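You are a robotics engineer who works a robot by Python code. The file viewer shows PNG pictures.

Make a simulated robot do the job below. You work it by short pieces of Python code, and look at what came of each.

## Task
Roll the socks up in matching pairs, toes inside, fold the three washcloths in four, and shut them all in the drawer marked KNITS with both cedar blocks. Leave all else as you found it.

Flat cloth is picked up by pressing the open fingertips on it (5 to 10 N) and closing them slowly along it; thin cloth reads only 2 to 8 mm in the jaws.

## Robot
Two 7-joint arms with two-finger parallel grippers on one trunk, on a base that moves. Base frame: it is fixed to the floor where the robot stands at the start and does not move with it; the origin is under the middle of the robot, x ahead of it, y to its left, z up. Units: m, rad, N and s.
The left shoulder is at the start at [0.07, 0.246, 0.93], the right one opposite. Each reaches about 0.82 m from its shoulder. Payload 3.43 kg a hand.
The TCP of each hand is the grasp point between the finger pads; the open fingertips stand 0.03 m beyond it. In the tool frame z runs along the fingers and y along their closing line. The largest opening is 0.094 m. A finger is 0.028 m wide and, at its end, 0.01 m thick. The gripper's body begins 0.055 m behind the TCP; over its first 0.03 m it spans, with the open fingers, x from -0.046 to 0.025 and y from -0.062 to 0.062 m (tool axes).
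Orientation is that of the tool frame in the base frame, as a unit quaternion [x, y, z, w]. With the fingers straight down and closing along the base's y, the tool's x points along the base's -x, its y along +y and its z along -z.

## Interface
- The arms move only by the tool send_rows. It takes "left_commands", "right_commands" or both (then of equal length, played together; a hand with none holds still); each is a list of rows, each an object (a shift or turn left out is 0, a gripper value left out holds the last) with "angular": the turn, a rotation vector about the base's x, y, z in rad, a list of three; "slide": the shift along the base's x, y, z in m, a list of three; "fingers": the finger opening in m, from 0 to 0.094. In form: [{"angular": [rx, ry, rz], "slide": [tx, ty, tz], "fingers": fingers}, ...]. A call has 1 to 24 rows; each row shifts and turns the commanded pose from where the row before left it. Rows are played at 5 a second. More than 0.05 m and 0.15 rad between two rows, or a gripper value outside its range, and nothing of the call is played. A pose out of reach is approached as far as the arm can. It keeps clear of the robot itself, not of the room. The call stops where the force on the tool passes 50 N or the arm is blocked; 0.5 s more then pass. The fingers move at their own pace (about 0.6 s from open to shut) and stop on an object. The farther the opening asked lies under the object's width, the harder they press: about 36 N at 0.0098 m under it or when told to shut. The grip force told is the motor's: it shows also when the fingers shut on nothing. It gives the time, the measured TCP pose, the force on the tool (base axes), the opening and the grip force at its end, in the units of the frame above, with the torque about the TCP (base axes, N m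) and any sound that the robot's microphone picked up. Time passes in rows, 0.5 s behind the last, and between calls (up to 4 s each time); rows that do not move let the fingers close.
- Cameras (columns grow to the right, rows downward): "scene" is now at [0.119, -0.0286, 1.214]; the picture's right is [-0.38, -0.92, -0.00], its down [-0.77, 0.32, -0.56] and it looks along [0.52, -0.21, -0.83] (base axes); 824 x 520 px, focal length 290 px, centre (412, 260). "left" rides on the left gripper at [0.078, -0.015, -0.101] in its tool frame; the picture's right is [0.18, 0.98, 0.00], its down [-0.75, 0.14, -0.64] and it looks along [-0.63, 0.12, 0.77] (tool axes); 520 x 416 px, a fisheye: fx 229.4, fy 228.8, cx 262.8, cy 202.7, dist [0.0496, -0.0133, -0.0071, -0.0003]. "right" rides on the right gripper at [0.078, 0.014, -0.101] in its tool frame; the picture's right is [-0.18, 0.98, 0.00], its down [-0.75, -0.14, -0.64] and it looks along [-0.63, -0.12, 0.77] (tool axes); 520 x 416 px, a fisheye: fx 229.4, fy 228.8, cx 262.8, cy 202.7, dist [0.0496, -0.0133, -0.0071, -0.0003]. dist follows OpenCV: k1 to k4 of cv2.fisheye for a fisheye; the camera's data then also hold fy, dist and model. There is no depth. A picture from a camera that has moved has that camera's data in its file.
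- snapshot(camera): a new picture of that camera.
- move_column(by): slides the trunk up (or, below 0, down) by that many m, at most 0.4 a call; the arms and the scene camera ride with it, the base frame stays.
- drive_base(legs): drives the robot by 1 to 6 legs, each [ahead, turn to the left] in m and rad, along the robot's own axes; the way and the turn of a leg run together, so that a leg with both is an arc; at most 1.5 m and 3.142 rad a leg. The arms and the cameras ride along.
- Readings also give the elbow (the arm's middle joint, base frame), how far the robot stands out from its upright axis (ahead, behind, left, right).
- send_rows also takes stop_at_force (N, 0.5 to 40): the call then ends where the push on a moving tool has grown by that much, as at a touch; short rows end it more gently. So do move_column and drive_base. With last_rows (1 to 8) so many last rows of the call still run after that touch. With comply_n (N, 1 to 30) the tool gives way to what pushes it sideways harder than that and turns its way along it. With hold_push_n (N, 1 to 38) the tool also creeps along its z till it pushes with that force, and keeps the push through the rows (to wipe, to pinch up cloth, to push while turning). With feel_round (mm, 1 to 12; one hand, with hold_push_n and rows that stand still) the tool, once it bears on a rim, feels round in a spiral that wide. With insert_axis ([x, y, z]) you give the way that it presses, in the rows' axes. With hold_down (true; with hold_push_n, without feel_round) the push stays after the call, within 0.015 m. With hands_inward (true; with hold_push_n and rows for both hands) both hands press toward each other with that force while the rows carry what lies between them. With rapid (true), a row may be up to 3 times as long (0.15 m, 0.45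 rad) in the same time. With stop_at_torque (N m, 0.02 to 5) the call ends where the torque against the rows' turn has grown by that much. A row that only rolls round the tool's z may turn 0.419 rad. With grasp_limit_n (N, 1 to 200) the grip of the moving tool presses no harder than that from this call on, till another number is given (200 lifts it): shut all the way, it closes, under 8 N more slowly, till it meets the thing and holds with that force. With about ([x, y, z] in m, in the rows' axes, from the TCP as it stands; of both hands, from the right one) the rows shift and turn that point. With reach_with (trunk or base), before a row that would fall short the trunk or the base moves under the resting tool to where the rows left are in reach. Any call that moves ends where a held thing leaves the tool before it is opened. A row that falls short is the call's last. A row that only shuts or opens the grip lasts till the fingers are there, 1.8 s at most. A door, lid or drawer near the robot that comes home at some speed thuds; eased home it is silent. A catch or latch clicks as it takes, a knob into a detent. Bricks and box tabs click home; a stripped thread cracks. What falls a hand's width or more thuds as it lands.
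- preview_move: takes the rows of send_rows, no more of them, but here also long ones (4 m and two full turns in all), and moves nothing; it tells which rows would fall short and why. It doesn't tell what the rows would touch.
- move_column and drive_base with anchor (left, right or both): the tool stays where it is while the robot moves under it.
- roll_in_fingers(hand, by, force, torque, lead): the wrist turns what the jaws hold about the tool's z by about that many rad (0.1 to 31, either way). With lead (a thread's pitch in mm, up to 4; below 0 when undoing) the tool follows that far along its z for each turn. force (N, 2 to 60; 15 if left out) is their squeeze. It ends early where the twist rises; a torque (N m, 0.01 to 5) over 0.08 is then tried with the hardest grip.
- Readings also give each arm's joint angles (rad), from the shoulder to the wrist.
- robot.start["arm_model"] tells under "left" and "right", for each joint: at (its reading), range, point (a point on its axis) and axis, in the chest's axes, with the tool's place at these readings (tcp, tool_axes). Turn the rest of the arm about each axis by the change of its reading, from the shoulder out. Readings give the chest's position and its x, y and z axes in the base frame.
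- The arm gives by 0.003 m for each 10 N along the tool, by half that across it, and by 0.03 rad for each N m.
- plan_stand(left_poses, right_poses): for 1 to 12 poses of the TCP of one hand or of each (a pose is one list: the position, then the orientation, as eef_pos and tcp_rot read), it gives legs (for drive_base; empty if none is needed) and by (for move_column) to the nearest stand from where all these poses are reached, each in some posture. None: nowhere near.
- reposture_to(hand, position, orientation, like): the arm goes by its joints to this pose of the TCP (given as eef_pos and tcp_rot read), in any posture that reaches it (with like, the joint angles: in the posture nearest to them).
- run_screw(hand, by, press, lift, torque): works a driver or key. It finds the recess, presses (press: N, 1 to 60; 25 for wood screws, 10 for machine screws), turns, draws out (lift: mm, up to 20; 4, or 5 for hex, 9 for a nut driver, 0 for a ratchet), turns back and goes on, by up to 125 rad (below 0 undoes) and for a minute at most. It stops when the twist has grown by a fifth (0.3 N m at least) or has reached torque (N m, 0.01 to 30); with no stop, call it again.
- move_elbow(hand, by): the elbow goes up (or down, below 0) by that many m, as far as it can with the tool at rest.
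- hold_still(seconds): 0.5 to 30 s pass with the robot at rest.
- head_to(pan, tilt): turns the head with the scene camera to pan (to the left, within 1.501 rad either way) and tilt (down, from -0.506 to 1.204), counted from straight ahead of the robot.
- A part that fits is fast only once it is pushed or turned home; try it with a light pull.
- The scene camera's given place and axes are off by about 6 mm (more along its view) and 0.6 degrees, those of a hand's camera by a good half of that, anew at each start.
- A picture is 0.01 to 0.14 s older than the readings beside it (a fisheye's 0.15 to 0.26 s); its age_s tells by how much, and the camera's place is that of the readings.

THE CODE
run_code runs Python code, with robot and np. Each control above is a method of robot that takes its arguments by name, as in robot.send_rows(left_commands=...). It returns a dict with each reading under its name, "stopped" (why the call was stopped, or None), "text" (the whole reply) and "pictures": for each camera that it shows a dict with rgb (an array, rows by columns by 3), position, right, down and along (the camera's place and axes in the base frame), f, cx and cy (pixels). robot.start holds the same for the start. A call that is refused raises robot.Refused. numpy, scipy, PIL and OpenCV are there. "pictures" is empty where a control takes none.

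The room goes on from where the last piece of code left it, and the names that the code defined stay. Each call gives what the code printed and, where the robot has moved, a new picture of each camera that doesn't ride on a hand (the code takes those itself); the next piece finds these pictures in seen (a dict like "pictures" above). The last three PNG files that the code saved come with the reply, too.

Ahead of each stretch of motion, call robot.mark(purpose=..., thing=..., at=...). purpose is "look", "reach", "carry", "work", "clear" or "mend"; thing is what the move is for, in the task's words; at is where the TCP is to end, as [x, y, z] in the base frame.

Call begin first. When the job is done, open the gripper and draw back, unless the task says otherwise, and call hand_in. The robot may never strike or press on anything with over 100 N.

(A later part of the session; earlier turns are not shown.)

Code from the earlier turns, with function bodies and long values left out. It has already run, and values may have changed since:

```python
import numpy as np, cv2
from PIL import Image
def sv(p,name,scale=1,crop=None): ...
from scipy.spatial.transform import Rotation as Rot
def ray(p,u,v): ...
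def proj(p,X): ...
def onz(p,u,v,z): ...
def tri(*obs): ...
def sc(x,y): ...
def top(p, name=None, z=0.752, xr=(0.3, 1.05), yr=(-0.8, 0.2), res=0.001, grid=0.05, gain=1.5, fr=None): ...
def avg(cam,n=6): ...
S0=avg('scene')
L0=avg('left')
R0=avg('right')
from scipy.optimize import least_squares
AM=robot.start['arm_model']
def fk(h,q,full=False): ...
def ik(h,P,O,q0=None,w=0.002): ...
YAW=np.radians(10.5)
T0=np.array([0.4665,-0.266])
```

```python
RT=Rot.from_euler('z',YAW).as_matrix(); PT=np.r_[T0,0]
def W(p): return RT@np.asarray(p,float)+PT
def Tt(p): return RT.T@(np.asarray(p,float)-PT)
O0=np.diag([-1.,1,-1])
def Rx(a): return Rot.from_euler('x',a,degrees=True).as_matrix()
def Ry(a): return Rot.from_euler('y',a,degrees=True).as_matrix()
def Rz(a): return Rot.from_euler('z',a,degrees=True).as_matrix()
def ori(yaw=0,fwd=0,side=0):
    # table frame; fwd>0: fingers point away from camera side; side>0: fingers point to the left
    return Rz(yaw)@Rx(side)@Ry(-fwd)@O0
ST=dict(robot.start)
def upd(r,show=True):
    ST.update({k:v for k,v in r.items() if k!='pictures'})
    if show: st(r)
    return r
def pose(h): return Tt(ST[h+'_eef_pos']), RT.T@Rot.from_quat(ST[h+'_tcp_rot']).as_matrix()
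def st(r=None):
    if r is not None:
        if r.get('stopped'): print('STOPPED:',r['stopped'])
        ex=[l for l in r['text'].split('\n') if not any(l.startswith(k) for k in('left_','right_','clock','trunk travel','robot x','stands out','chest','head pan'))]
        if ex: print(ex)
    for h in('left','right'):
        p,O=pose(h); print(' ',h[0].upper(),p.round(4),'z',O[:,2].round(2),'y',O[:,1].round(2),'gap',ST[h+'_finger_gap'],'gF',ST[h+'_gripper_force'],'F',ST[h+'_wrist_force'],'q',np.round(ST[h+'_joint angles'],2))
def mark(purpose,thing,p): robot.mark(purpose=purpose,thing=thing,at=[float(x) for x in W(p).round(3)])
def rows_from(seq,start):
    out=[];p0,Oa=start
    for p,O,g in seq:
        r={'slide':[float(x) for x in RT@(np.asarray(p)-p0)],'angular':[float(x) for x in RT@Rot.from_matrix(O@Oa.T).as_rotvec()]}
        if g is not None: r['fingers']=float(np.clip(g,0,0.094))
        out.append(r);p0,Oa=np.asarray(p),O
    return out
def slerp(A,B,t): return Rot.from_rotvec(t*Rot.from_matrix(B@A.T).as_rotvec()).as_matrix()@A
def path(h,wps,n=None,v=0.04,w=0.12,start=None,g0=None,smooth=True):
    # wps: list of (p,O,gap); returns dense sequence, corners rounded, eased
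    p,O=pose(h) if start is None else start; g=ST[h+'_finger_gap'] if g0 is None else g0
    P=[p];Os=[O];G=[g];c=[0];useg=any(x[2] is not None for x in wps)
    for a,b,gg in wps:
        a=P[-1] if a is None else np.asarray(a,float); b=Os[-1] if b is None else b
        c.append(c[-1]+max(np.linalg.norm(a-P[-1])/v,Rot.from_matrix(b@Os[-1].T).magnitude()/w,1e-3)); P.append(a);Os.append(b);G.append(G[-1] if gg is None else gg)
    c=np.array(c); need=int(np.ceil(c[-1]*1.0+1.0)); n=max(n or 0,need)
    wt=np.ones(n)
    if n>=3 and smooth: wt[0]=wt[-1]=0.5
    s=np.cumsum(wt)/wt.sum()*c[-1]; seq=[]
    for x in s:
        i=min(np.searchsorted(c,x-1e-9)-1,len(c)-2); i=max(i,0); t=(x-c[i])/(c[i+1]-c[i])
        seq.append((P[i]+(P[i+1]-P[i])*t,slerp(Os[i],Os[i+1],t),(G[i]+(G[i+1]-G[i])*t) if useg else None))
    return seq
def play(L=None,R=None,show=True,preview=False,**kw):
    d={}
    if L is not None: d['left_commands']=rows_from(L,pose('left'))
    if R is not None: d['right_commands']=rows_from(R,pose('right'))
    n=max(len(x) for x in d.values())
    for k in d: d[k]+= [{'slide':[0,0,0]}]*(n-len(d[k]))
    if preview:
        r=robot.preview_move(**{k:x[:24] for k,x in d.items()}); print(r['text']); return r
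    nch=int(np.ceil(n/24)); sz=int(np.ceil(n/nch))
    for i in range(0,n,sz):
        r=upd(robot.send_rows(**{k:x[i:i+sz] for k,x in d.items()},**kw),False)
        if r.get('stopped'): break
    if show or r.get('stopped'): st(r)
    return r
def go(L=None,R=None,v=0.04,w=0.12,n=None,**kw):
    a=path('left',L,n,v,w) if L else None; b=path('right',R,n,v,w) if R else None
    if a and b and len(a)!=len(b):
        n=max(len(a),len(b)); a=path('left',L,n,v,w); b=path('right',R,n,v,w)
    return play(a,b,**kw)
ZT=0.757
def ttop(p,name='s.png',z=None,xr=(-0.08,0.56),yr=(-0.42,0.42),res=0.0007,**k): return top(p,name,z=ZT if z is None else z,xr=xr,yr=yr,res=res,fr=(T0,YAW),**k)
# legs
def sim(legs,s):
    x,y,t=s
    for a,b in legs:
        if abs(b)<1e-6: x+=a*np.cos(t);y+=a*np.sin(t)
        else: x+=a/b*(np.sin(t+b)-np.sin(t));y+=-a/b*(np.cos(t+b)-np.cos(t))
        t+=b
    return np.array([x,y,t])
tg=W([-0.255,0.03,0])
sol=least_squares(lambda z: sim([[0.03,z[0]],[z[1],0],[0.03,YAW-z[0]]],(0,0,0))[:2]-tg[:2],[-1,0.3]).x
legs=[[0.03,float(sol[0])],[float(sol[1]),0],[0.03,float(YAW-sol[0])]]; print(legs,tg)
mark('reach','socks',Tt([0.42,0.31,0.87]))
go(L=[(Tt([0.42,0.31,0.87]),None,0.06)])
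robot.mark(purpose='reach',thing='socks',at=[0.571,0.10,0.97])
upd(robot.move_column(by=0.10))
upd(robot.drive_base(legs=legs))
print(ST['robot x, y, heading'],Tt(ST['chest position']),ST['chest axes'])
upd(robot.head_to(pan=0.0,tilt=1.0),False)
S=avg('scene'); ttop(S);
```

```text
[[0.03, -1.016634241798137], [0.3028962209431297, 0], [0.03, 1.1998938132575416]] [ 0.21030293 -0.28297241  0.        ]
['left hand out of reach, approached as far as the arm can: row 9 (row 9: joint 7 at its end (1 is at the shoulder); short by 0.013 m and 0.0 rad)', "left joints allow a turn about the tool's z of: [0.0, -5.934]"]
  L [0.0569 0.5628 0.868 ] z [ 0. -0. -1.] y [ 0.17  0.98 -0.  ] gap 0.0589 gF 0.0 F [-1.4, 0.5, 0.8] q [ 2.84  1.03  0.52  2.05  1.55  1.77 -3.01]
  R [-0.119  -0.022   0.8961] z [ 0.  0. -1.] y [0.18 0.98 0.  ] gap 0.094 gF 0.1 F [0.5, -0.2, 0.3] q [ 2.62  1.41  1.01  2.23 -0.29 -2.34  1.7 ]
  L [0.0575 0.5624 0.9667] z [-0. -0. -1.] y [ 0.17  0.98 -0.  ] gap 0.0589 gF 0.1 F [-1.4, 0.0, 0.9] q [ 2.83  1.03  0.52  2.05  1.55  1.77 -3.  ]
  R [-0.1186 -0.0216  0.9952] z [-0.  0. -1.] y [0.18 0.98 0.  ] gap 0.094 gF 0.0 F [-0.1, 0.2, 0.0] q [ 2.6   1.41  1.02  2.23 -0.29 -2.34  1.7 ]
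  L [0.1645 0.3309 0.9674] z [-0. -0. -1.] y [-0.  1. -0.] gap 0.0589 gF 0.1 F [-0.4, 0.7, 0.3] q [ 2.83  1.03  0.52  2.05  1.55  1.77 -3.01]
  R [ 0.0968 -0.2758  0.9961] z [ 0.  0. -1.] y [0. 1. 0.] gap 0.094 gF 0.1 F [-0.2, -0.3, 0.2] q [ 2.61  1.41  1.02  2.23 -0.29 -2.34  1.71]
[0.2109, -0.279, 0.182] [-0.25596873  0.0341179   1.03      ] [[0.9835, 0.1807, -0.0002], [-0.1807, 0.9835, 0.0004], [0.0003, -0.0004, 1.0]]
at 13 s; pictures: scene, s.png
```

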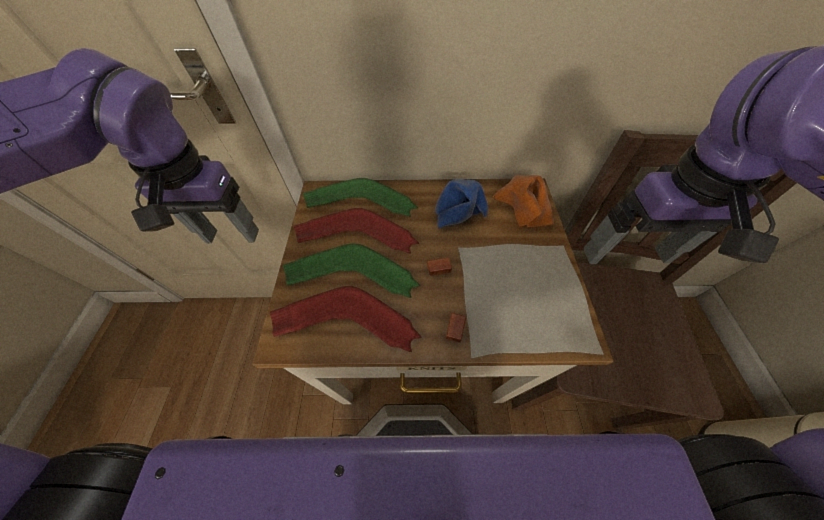

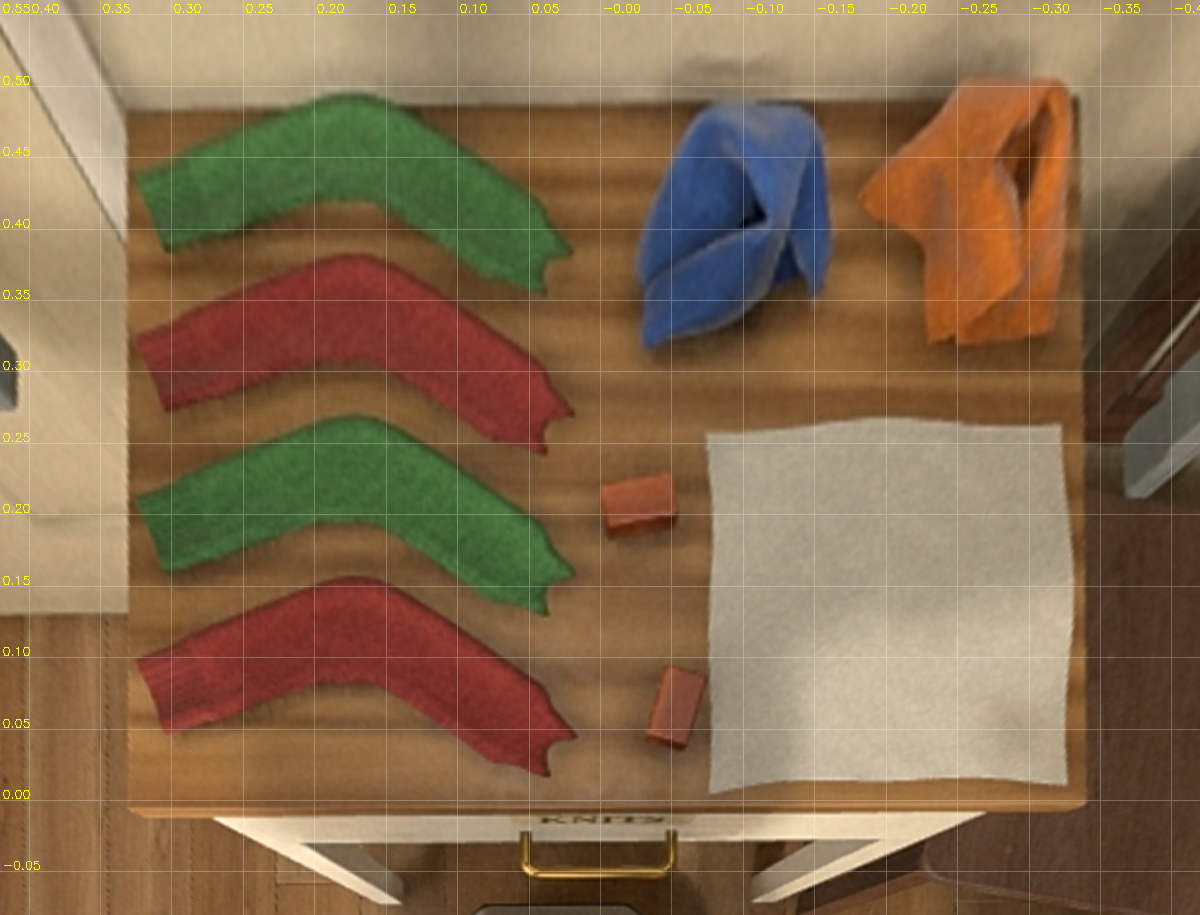

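```python
def chest():
    return np.array(ST['chest position']),np.array(ST['chest axes']).T
def toC(p,O,dz=0):
    c,Rc=chest(); return Rc.T@(W(p)-c-[0,0,dz]),Rc.T@RT@O
def frC(p): 
    c,Rc=chest(); return Tt(Rc@p+c)
# fast FK + Jacobian
def _rv(a,t):
    K=np.array([[0,-a[2],a[1]],[a[2],0,-a[0]],[-a[1],a[0],0]]); return np.eye(3)+np.sin(t)*K+(1-np.cos(t))*K@K
MM={h:dict(a=np.array(AM[h]['axis'])/np.linalg.norm(AM[h]['axis'],axis=1)[:,None],p=np.array(AM[h]['point']),q=np.array(AM[h]['at']),lo=np.array(AM[h]['range'])[:,0],hi=np.array(AM[h]['range'])[:,1],t=np.array(AM[h]['tcp']),O=np.array(AM[h]['tool_axes']).T) for h in AM}
def fkj(h,q):
    m=MM[h];R=np.eye(3);t=np.zeros(3);ps=[];ax=[]
    for i in range(7):
        ps.append(R@m['p'][i]+t);ax.append(R@m['a'][i]);Ri=_rv(m['a'][i],q[i]-m['q'][i]);t=R@(m['p'][i]-Ri@m['p'][i])+t;R=R@Ri
    P=R@m['t']+t;ps=np.array(ps);ax=np.array(ax)
    return P,R@m['O'],np.vstack([np.cross(ax,P-ps).T,0.25*ax.T]),ps
def ikf(h,P,O,q,it=60,cen=0.0):
    m=MM[h];q=np.array(q,float);mid=(m['lo']+m['hi'])/2;hw=(m['hi']-m['lo'])/2
    for k in range(it):
        p,o,J,ps=fkj(h,q);e=np.r_[P-p,0.25*Rot.from_matrix(O@o.T).as_rotvec()]
        if np.linalg.norm(e)<2e-4 and (cen==0 or k>it-10): break
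        Ji=J.T@np.linalg.inv(J@J.T+2e-4*np.eye(6));dq=Ji@e
        if cen and k<it-10: dq+=(np.eye(7)-np.linalg.pinv(J)@J)@(-cen*((q-mid)/hw)**7/hw)
        mx=np.abs(dq).max()
        q=np.clip(q+dq*min(1,0.4/max(mx,1e-9)),m['lo'],m['hi'])
    return q,np.linalg.norm(e),ps
def sols(h,p,O,n=40,dz=0,cen=0.6,quiet=False):
    P,OO=toC(p,O,dz);m=MM[h];out=[];rs=np.random.RandomState(0)
    for i in range(n):
        q0=np.r_[[1.0,0.6,0,1.3]+rs.randn(4)*[0.7,0.5,0.8,0.4],rs.uniform(m['lo'][4:],m['hi'][4:])]
        q,e,ps=ikf(h,P,OO,np.clip(q0,m['lo'],m['hi']),80,cen)
        if e<0.003 and not any(np.abs(q-x[0]).max()<0.5 for x in out): out.append((q,frC(ps[3])+[0,0,dz]))
    out.sort(key=lambda x:-min((x[0]-m['lo']).min(),(m['hi']-x[0]).min()))
    if not quiet:
        for q,el in out: print('   ',q.round(2),'elbow',el.round(2))
    return out
for h,p,O in [('left',[0.31,0.28,0.785],ori(18,10)),('left',[0.42,0.28,0.785],ori(18,20)),('left',[0.09,0.28,0.785],ori(18,10)),('right',[0.29,0.08,0.785],ori(-30,10)),('right',[0.40,0.08,0.785],ori(-30,25)),('right',[0.07,0.08,0.785],ori(-30,10))]:
    print(h,p); sols(h,p,O)
sv(S,'s.png',4,(255,165,620,375))
```

```text
left [0.31, 0.28, 0.785]
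    [ 1.55  0.87  1.44  1.65 -1.28 -1.61  1.61] elbow [0.02 0.48 1.02]
    [ 2.06  0.67  0.74  1.65 -1.05 -1.16  1.44] elbow [0.04 0.45 1.12]
    [ 1.97  0.74  0.88  1.65  1.33  1.26 -2.35] elbow [0.03 0.46 1.1 ]
    [ 2.34  0.11  0.11  1.65 -0.23 -0.65  0.8 ] elbow [0.04 0.31 1.21]
    [ 1.47  0.87  1.54  1.65  0.84  1.66 -2.52] elbow [0.02 0.48 1.01]
    [ 2.29 -0.38 -0.3   1.65 -2.61  0.73  2.81] elbow [0.04 0.18 1.19]
left [0.42, 0.28, 0.785]
    [ 1.51  0.61  1.48  1.21 -1.45 -1.45  1.4 ] elbow [0.07 0.42 1.01]
    [ 1.91  0.43  0.74  1.21 -1.03 -1.03  1.27] elbow [0.08 0.38 1.1 ]
    [ 1.69  0.57  1.17  1.21  1.13  1.28 -2.49] elbow [0.07 0.41 1.05]
    [ 2.09  0.07  0.15  1.21 -0.3  -0.7   0.85] elbow [0.08 0.3  1.15]
    [ 2.   -0.4  -0.53  1.21 -2.55  0.78  2.9 ] elbow [0.07 0.18 1.12]
left [0.09, 0.28, 0.785]
    [ 2.13  1.31  0.76  2.51  0.81  1.55 -2.06] elbow [-0.09  0.56  1.06]
    [ 2.16  1.3   0.74  2.51 -1.43 -1.53  1.99] elbow [-0.09  0.55  1.07]
    [ 1.36  1.39  1.55  2.51  0.65  1.74 -2.2 ] elbow [-0.11  0.56  1.01]
right [0.29, 0.08, 0.785]
    [ 1.73 -0.01  1.17  1.21  1.25  1.53 -1.87] elbow [ 0.1  -0.18  1.07]
    [ 1.78 -0.03  1.1   1.21 -0.94 -1.46  2.13] elbow [ 0.1  -0.18  1.08]
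right [0.4, 0.08, 0.785]
    [ 1.49 -0.3   1.37  0.51  0.79  1.59 -2.2 ] elbow [ 0.08 -0.1   1.  ]
    [ 1.5  -0.3   1.35  0.51 -1.4  -1.59  1.89] elbow [ 0.08 -0.1   1.  ]
right [0.07, 0.08, 0.785]
    [ 1.89  0.07  1.2   2.    1.17  1.5  -1.17] elbow [ 0.09 -0.21  1.11]
    [ 2.23 -0.1   1.01  2.   -0.95 -1.09  2.63] elbow [ 0.05 -0.16  1.19]
    [ 1.02  0.15  1.77  2.   -1.1  -2.62 -3.  ] elbow [ 0.06 -0.23  0.88]
at 13 s; pictures: s.png
```

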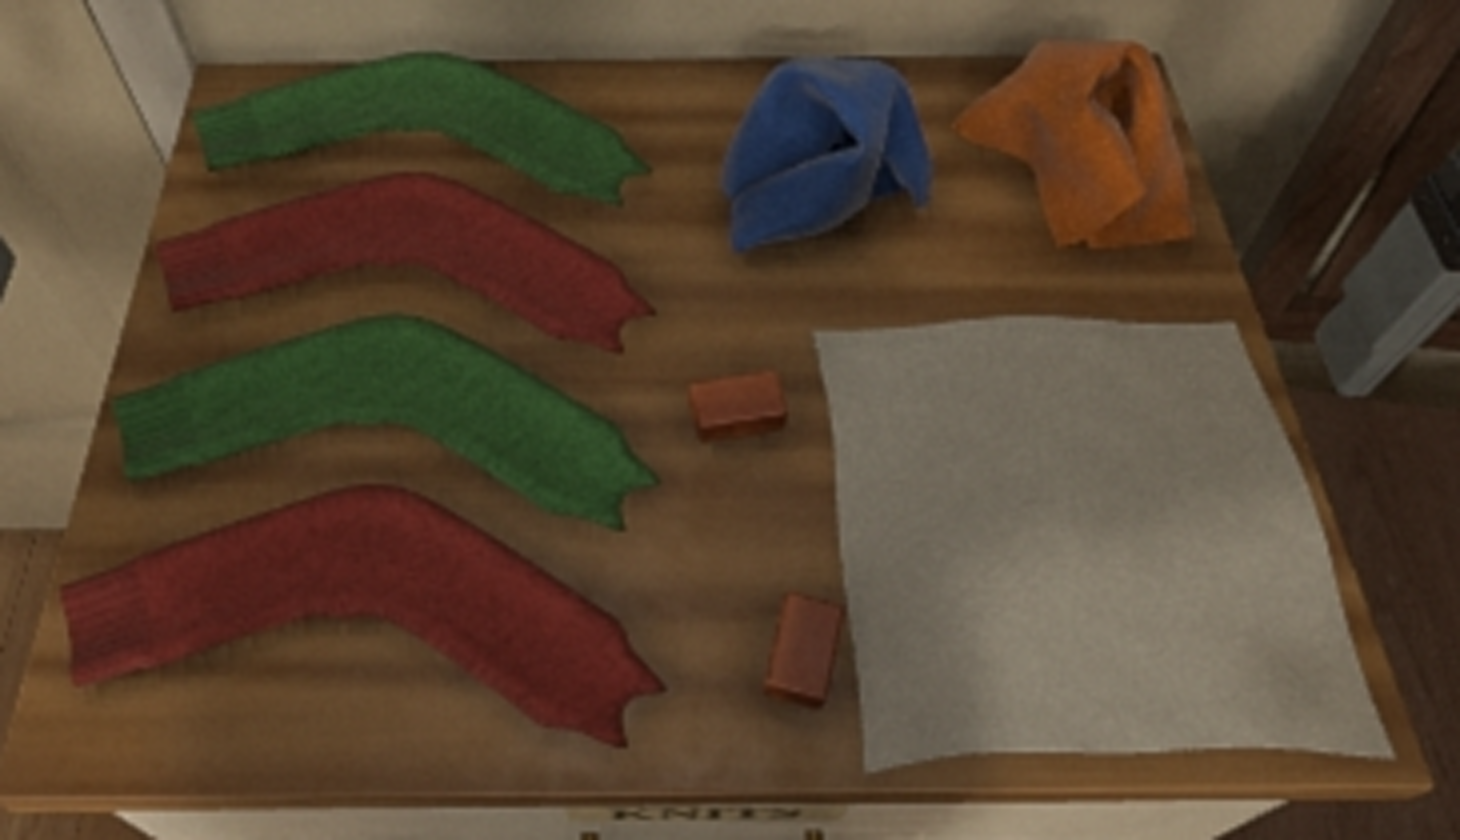

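```python
S1=S
pL=np.array([0.315,0.262,0.825]); pR=np.array([0.296,0.088,0.825])
OL=ori(18); OR=ori(-32)
Ls=[(pL,OL,0.055)]; Rs=[([0.26,0.02,0.89],slerp(ori(),OR,0.8),0.06),(pR,OR,0.055)]
go(L=Ls,R=Rs,preview=True)
```

```text
every row is in reach
at 13 s; pictures: scene
```

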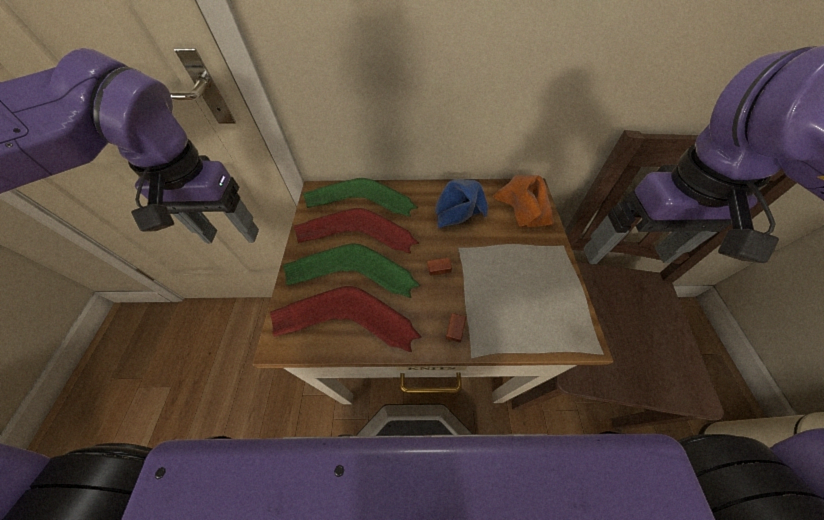

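```python
pL=np.array([0.3095,0.280,0.815]); pR=np.array([0.281,0.067,0.815])
OL=ori(16); OR=ori(-30)
mark('reach','red sock',pR)
go(L=[(pL,OL,0.052)],R=[([0.25,0.0,0.88],slerp(ori(),OR,0.8),0.06),(pR,OR,0.052)])
Lp=avg('left',3);Rp=avg('right',3)
def side(ims,name):
    h=max(i.shape[0] for i in ims); Image.fromarray(np.hstack([np.pad(i,((0,h-i.shape[0]),(0,0),(0,0))) for i in ims])).save(name)
def big(p,s=2,g=1.4,crop=None):
    im=np.asarray(p['rgb'])
    if crop: im=im[crop[1]:crop[3],crop[0]:crop[2]]
    return np.clip(cv2.resize(im,None,fx=s,fy=s,interpolation=cv2.INTER_CUBIC).astype(float)*g,0,255).astype(np.uint8)
side([big(Lp,1.6),big(Rp,1.6)],'h.png')
ttop(Lp,'l.png',xr=(0.0,0.42),yr=(0.0,0.4),res=0.0005);ttop(Rp,'r.png',xr=(0.0,0.42),yr=(-0.1,0.3),res=0.0005);
```

```text
["left joints allow a turn about the tool's z of: [0.349, -5.76]", "right joints allow a turn about the tool's z of: [1.396, -5.411]"]
  L [0.309  0.279  0.8154] z [ 0.  0. -1.] y [-0.27  0.96  0.  ] gap 0.0531 gF 0.0 F [-1.7, 1.0, 1.0] q [ 2.09  0.63  0.75  1.52  1.67  1.35 -2.63]
  R [0.2802 0.0671 0.8151] z [-0.  0. -1.] y [ 0.5   0.87 -0.  ] gap 0.0534 gF 0.1 F [0.2, 0.9, 0.3] q [ 1.87  0.03  1.07  1.23 -0.68 -1.47  1.99]
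at 16 s; pictures: scene, h.png, l.png, r.png
```

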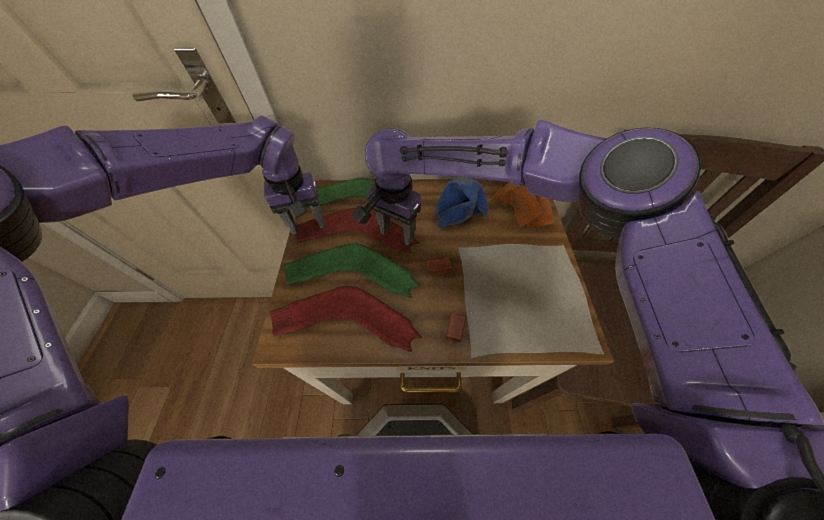

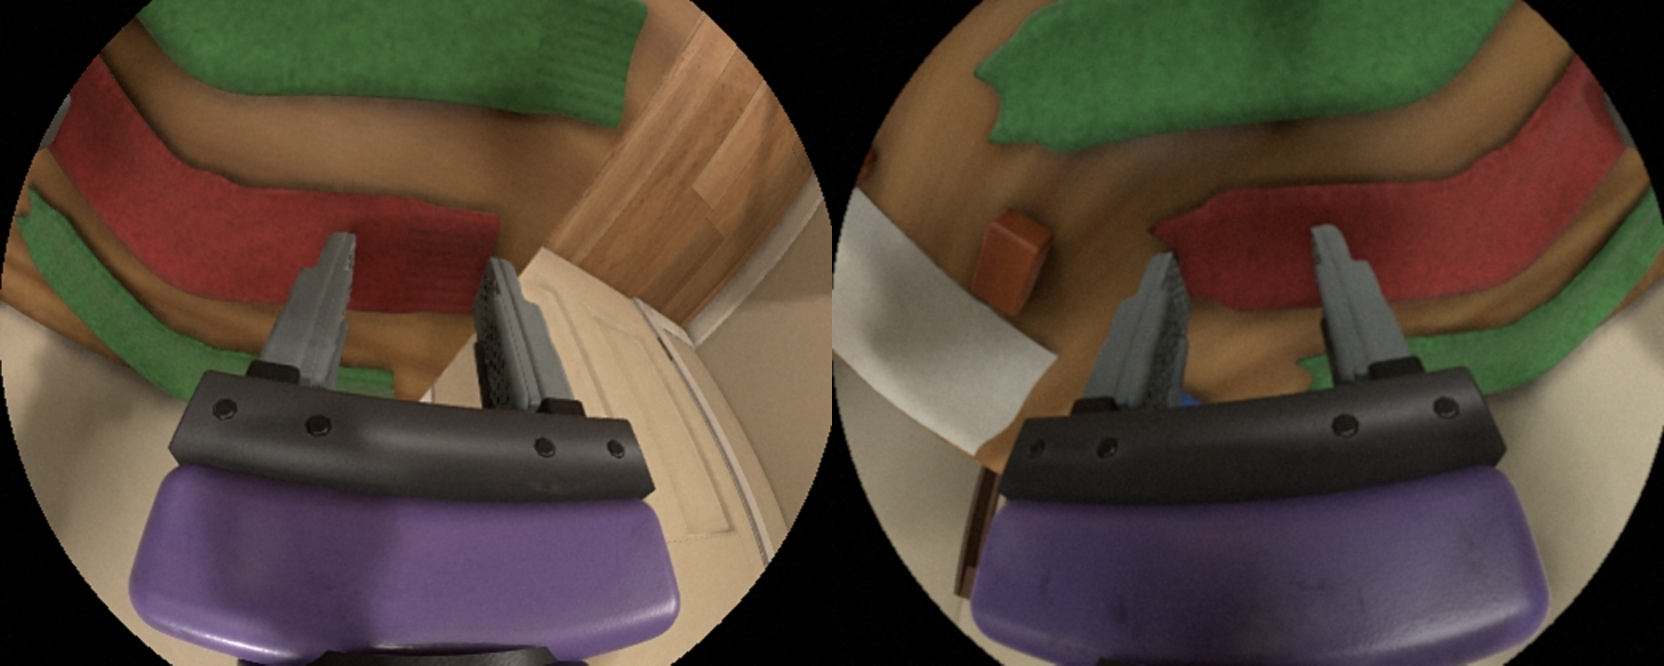

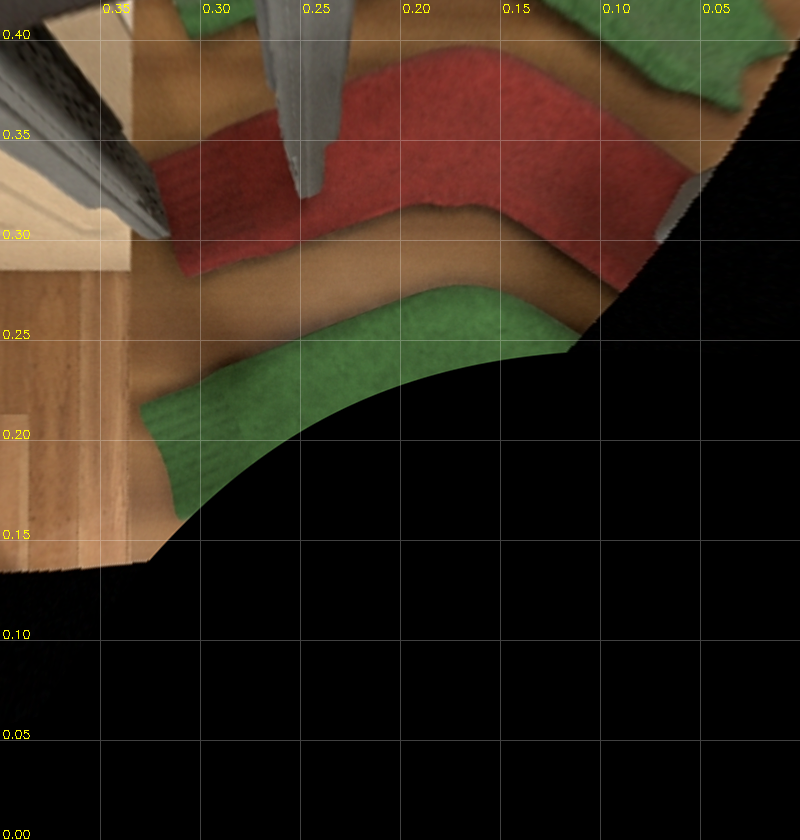

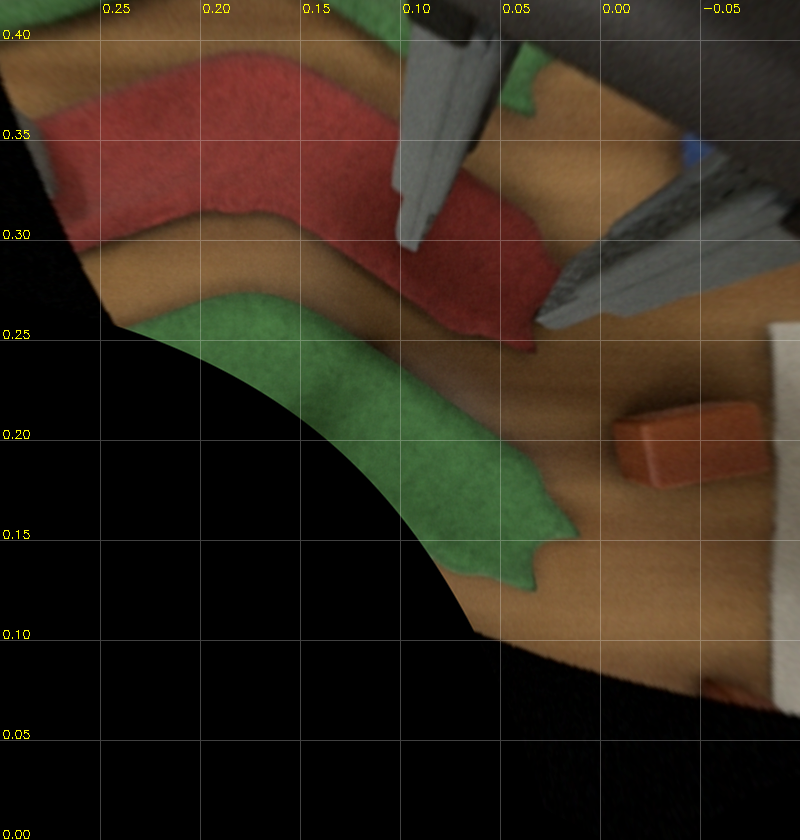

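```python
def line(h,d,n,g=None,start=None):
    p,O=pose(h) if start is None else start
    return [(p+np.asarray(d,float)*(i+1)/n,O,None if g is None else (g[0]+(g[1]-g[0])*(i+1)/n if np.ndim(g) else g)) for i in range(n)]
mark('reach','red sock',[0.281,0.067,0.79])
play(L=line('left',[0.002,0,-0.034],8),R=line('right',[0.002,0,-0.034],8),stop_at_force=4)
play(L=line('left',[0,0,0],4),R=line('right',[0,0,0],4),hold_push_n=7)
Lp=avg('left',2);Rp=avg('right',2);side([big(Lp,1.6),big(Rp,1.6)],'h.png')
```

```text
STOPPED: stopped in row 8 (left hand): the force on the tool changed by as much as was asked; the commanded pose now lies on the row's line, as far along as the tool got
["left joints allow a turn about the tool's z of: [0.349, -5.934]", "right joints allow a turn about the tool's z of: [1.396, -5.236]", "stopped in row 8 (left hand): the force on the tool changed by as much as was asked; the commanded pose now lies on the row's line, as far along as the tool got"]
  L [0.31   0.279  0.7933] z [ 0.  0. -1.] y [-0.28  0.96  0.  ] gap 0.0528 gF 0.1 F [-0.9, 0.9, 2.2] q [ 2.04  0.62  0.75  1.5   1.66  1.31 -2.6 ]
  R [0.2816 0.0667 0.7925] z [ 0.  0. -1.] y [0.5  0.87 0.  ] gap 0.0499 gF 0.0 F [-0.2, 0.4, 1.7] q [ 1.84  0.02  1.04  1.22 -0.7  -1.42  1.96]
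["left joints allow a turn about the tool's z of: [0.349, -5.934]", "right joints allow a turn about the tool's z of: [1.396, -5.236]"]
  L [0.31   0.2791 0.7928] z [ 0.01  0.   -1.  ] y [-0.28  0.96 -0.  ] gap 0.0525 gF 0.0 F [-0.6, -0.4, 6.0] q [ 2.04  0.63  0.75  1.5   1.66  1.3  -2.61]
  R [0.2815 0.0667 0.7919] z [ 0.  0. -1.] y [0.5  0.87 0.  ] gap 0.0522 gF 0.0 F [0.0, 0.0, 6.0] q [ 1.84  0.02  1.04  1.22 -0.71 -1.42  1.96]
at 20 s; pictures: scene, h.png
```

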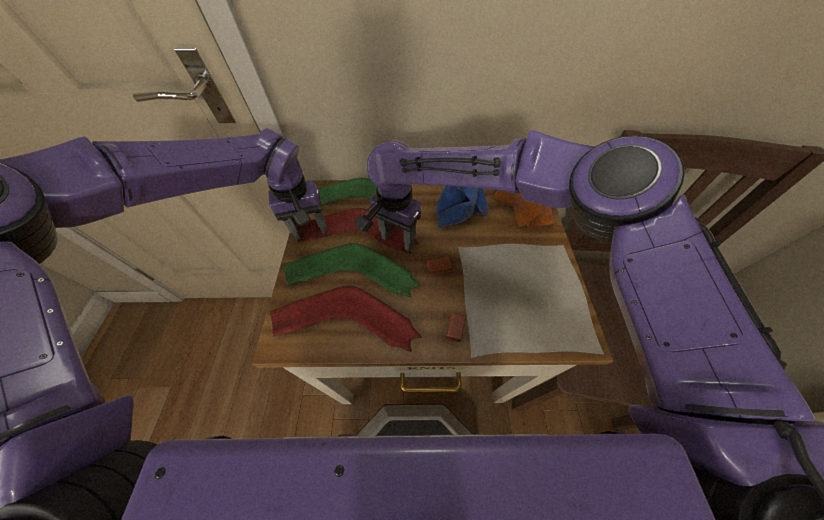

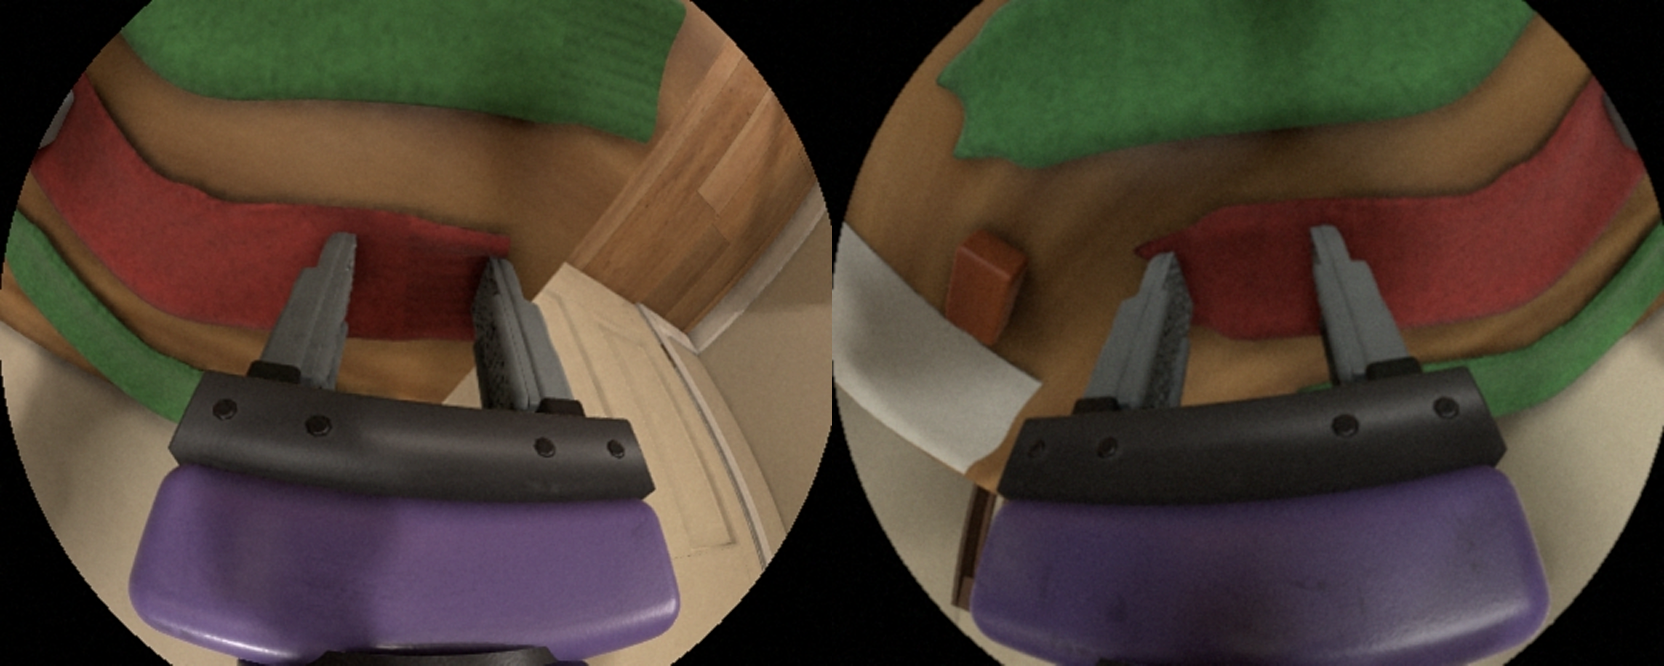

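```python
ZT=0.761
mark('work','red sock',[0.293,0.087,0.792])
play(L=line('left',-OL[:,1]*0.022,10,(0.052,0.0)),R=line('right',OR[:,1]*0.022,10,(0.052,0.0)),hold_push_n=7)
Lp=avg('left',2);Rp=avg('right',2);side([big(Lp,1.6),big(Rp,1.6)],'h.png')
mark('carry','red sock',[0.293,0.087,0.85])
play(L=line('left',[0,0,0.055],4),R=line('right',[0,0,0.055],4))
Lp=avg('left',2);Rp=avg('right',2);side([big(Lp,1.6),big(Rp,1.6)],'h2.png')
S=avg('scene',4); Image.fromarray(big(S,4,1.4,(255,150,620,375))).save('s.png')
```

```text
["left joints allow a turn about the tool's z of: [0.349, -5.934]", "right joints allow a turn about the tool's z of: [1.396, -5.236]"]
  L [0.3159 0.2583 0.7927] z [ 0.01  0.   -1.  ] y [-0.28  0.96  0.  ] gap 0.0041 gF 36.0 F [-1.6, 2.2, 7.8] q [ 2.01  0.57  0.78  1.46  1.67  1.31 -2.58]
  R [0.2915 0.0851 0.7919] z [ 0.01  0.   -1.  ] y [0.5  0.87 0.01] gap 0.0035 gF 35.5 F [-1.2, -1.5, 7.4] q [ 1.8  -0.06  1.04  1.09 -0.67 -1.44  1.94]
["left joints allow a turn about the tool's z of: [0.349, -5.76]", "right joints allow a turn about the tool's z of: [1.396, -5.411]"]
  L [0.317  0.2577 0.8437] z [ 0.  0. -1.] y [-0.28  0.96  0.  ] gap 0.0041 gF 36.0 F [-0.6, 0.6, -0.5] q [ 2.11  0.58  0.79  1.48  1.68  1.42 -2.64]
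  R [0.293  0.0869 0.8428] z [ 0.  0. -1.] y [0.5  0.87 0.  ] gap 0.0035 gF 35.6 F [0.1, 0.9, 0.1] q [ 1.89 -0.05  1.09  1.1  -0.59 -1.55  1.97]
at 24 s; pictures: scene, h.png, h2.png, s.png
```

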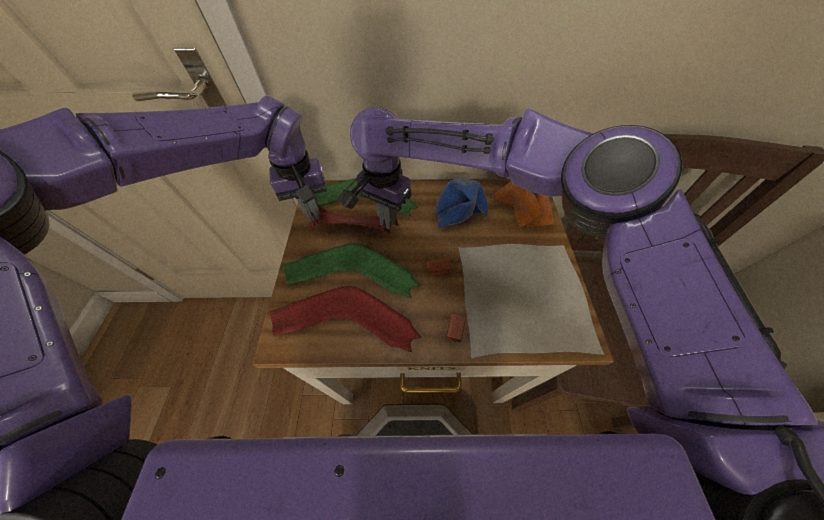

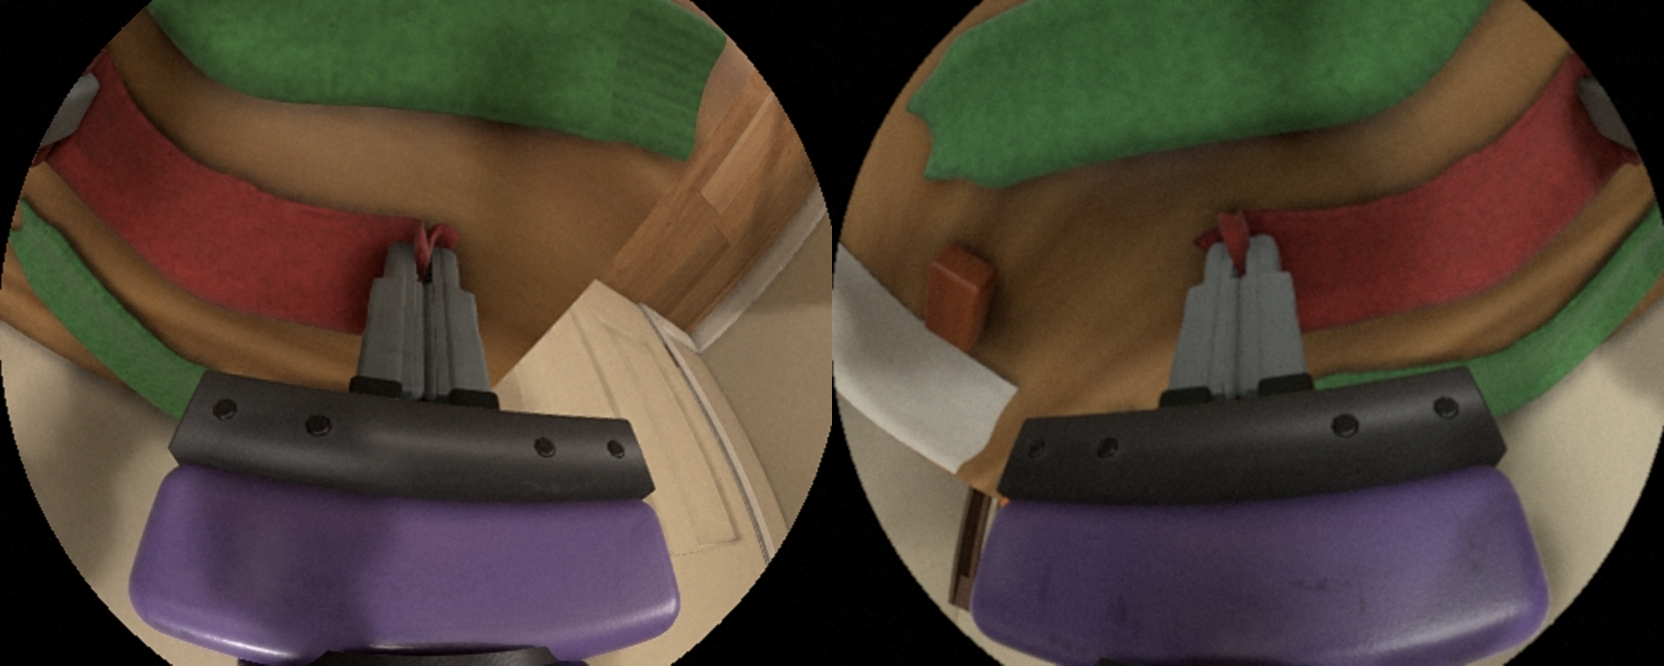

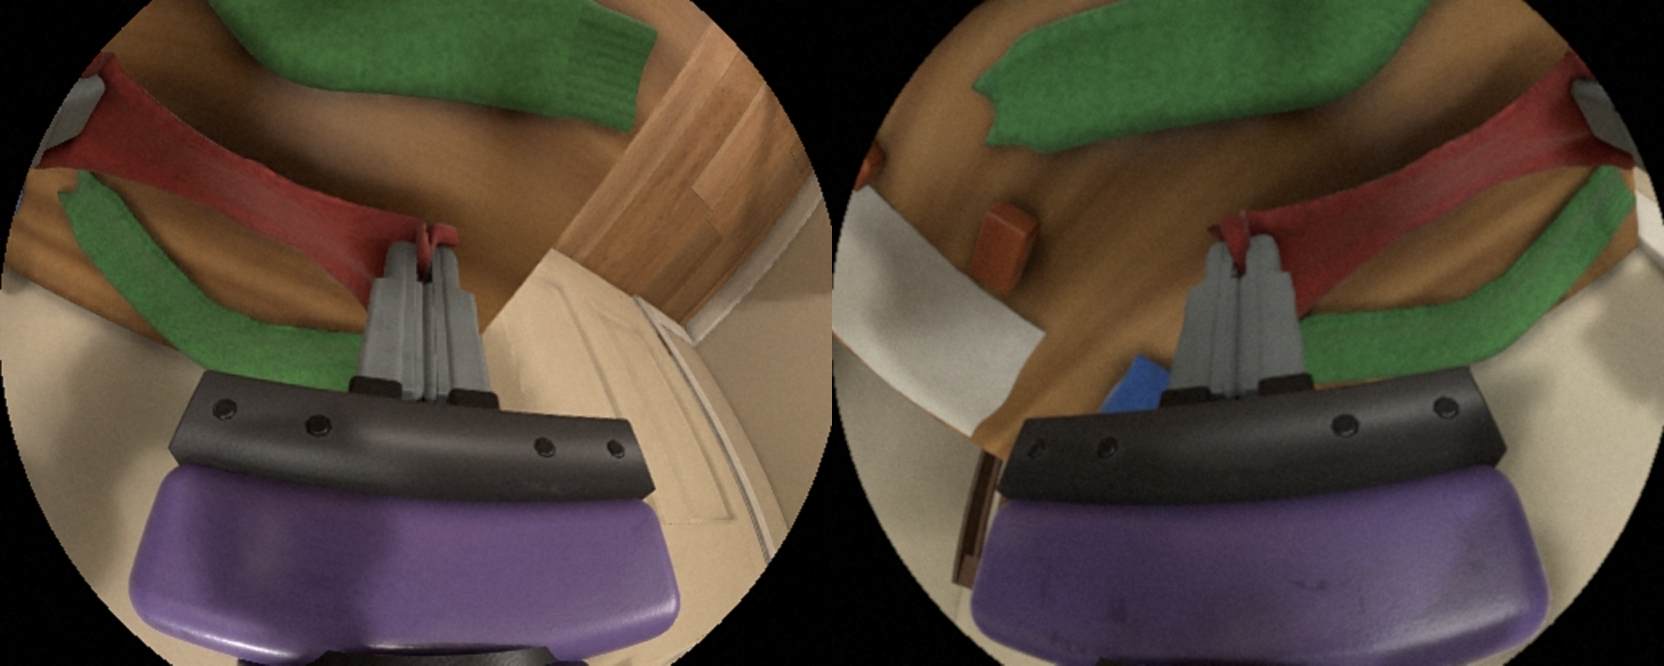

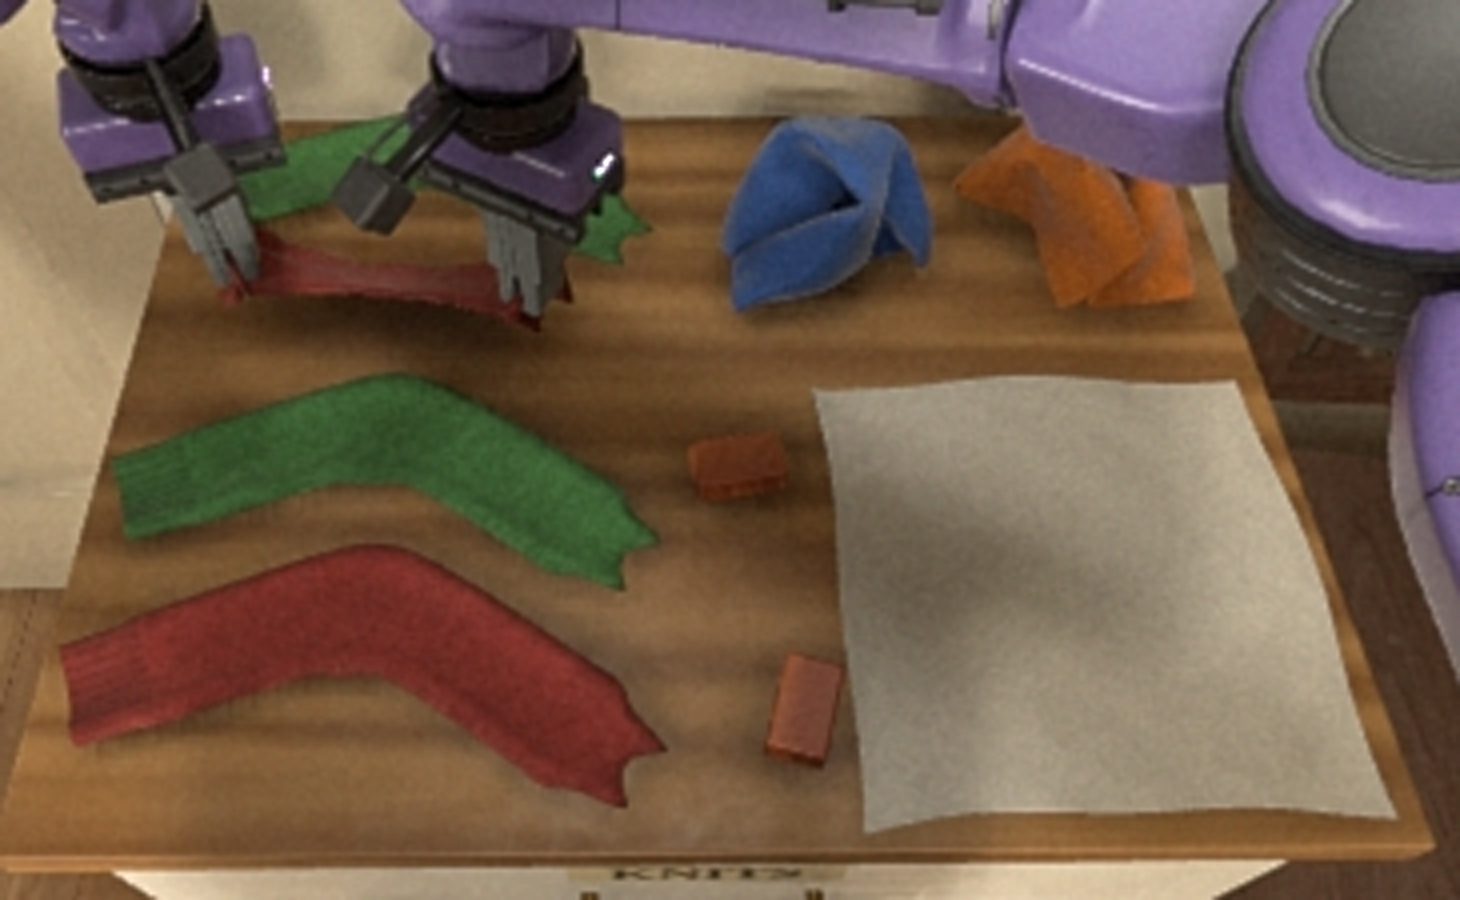

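```python
aL=np.array([0.3159-0.2255,0.258,0.798]); aR=np.array([0.2915-0.2255,0.0845,0.798])
def wp(a,O): return [(a+[0.19,0,0.085],O,None),(a+[0.075,0,0.085],O,None),(a+[0.042,0,0.055],O,None),(a+[0.018,0,0.025],O,None),(a,O,None)]
go(L=wp(aL,OL),R=wp(aR,OR),v=0.025,preview=True)
mark('carry','red sock',aR)
go(L=wp(aL,OL),R=wp(aR,OR),v=0.022)
def look(crop=(255,150,620,375),s=4):
    global S,Lp,Rp
    Lp=avg('left',2);Rp=avg('right',2);side([big(Lp,1.6),big(Rp,1.6)],'h.png')
    S=avg('scene',4); Image.fromarray(big(S,s,1.4,crop)).save('s.png')
look()
```

```text
every row is in reach
["left joints allow a turn about the tool's z of: [0.873, -5.236]", "right joints allow a turn about the tool's z of: [0.873, -6.283]"]
  L [0.0893 0.2579 0.7983] z [ 0.  0. -1.] y [-0.27  0.96  0.  ] gap 0.0041 gF 35.5 F [-1.3, 0.2, 0.5] q [ 2.44  1.02  0.53  2.42  1.31  1.3  -2.08]
  R [0.0657 0.084  0.7985] z [-0.   -0.01 -1.  ] y [ 0.5   0.86 -0.01] gap 0.0035 gF 35.7 F [0.8, 0.6, 1.1] q [ 2.14  0.03  1.06  1.99 -0.84 -1.12  2.49]
at 27 s; pictures: scene, h.png, s.png
```

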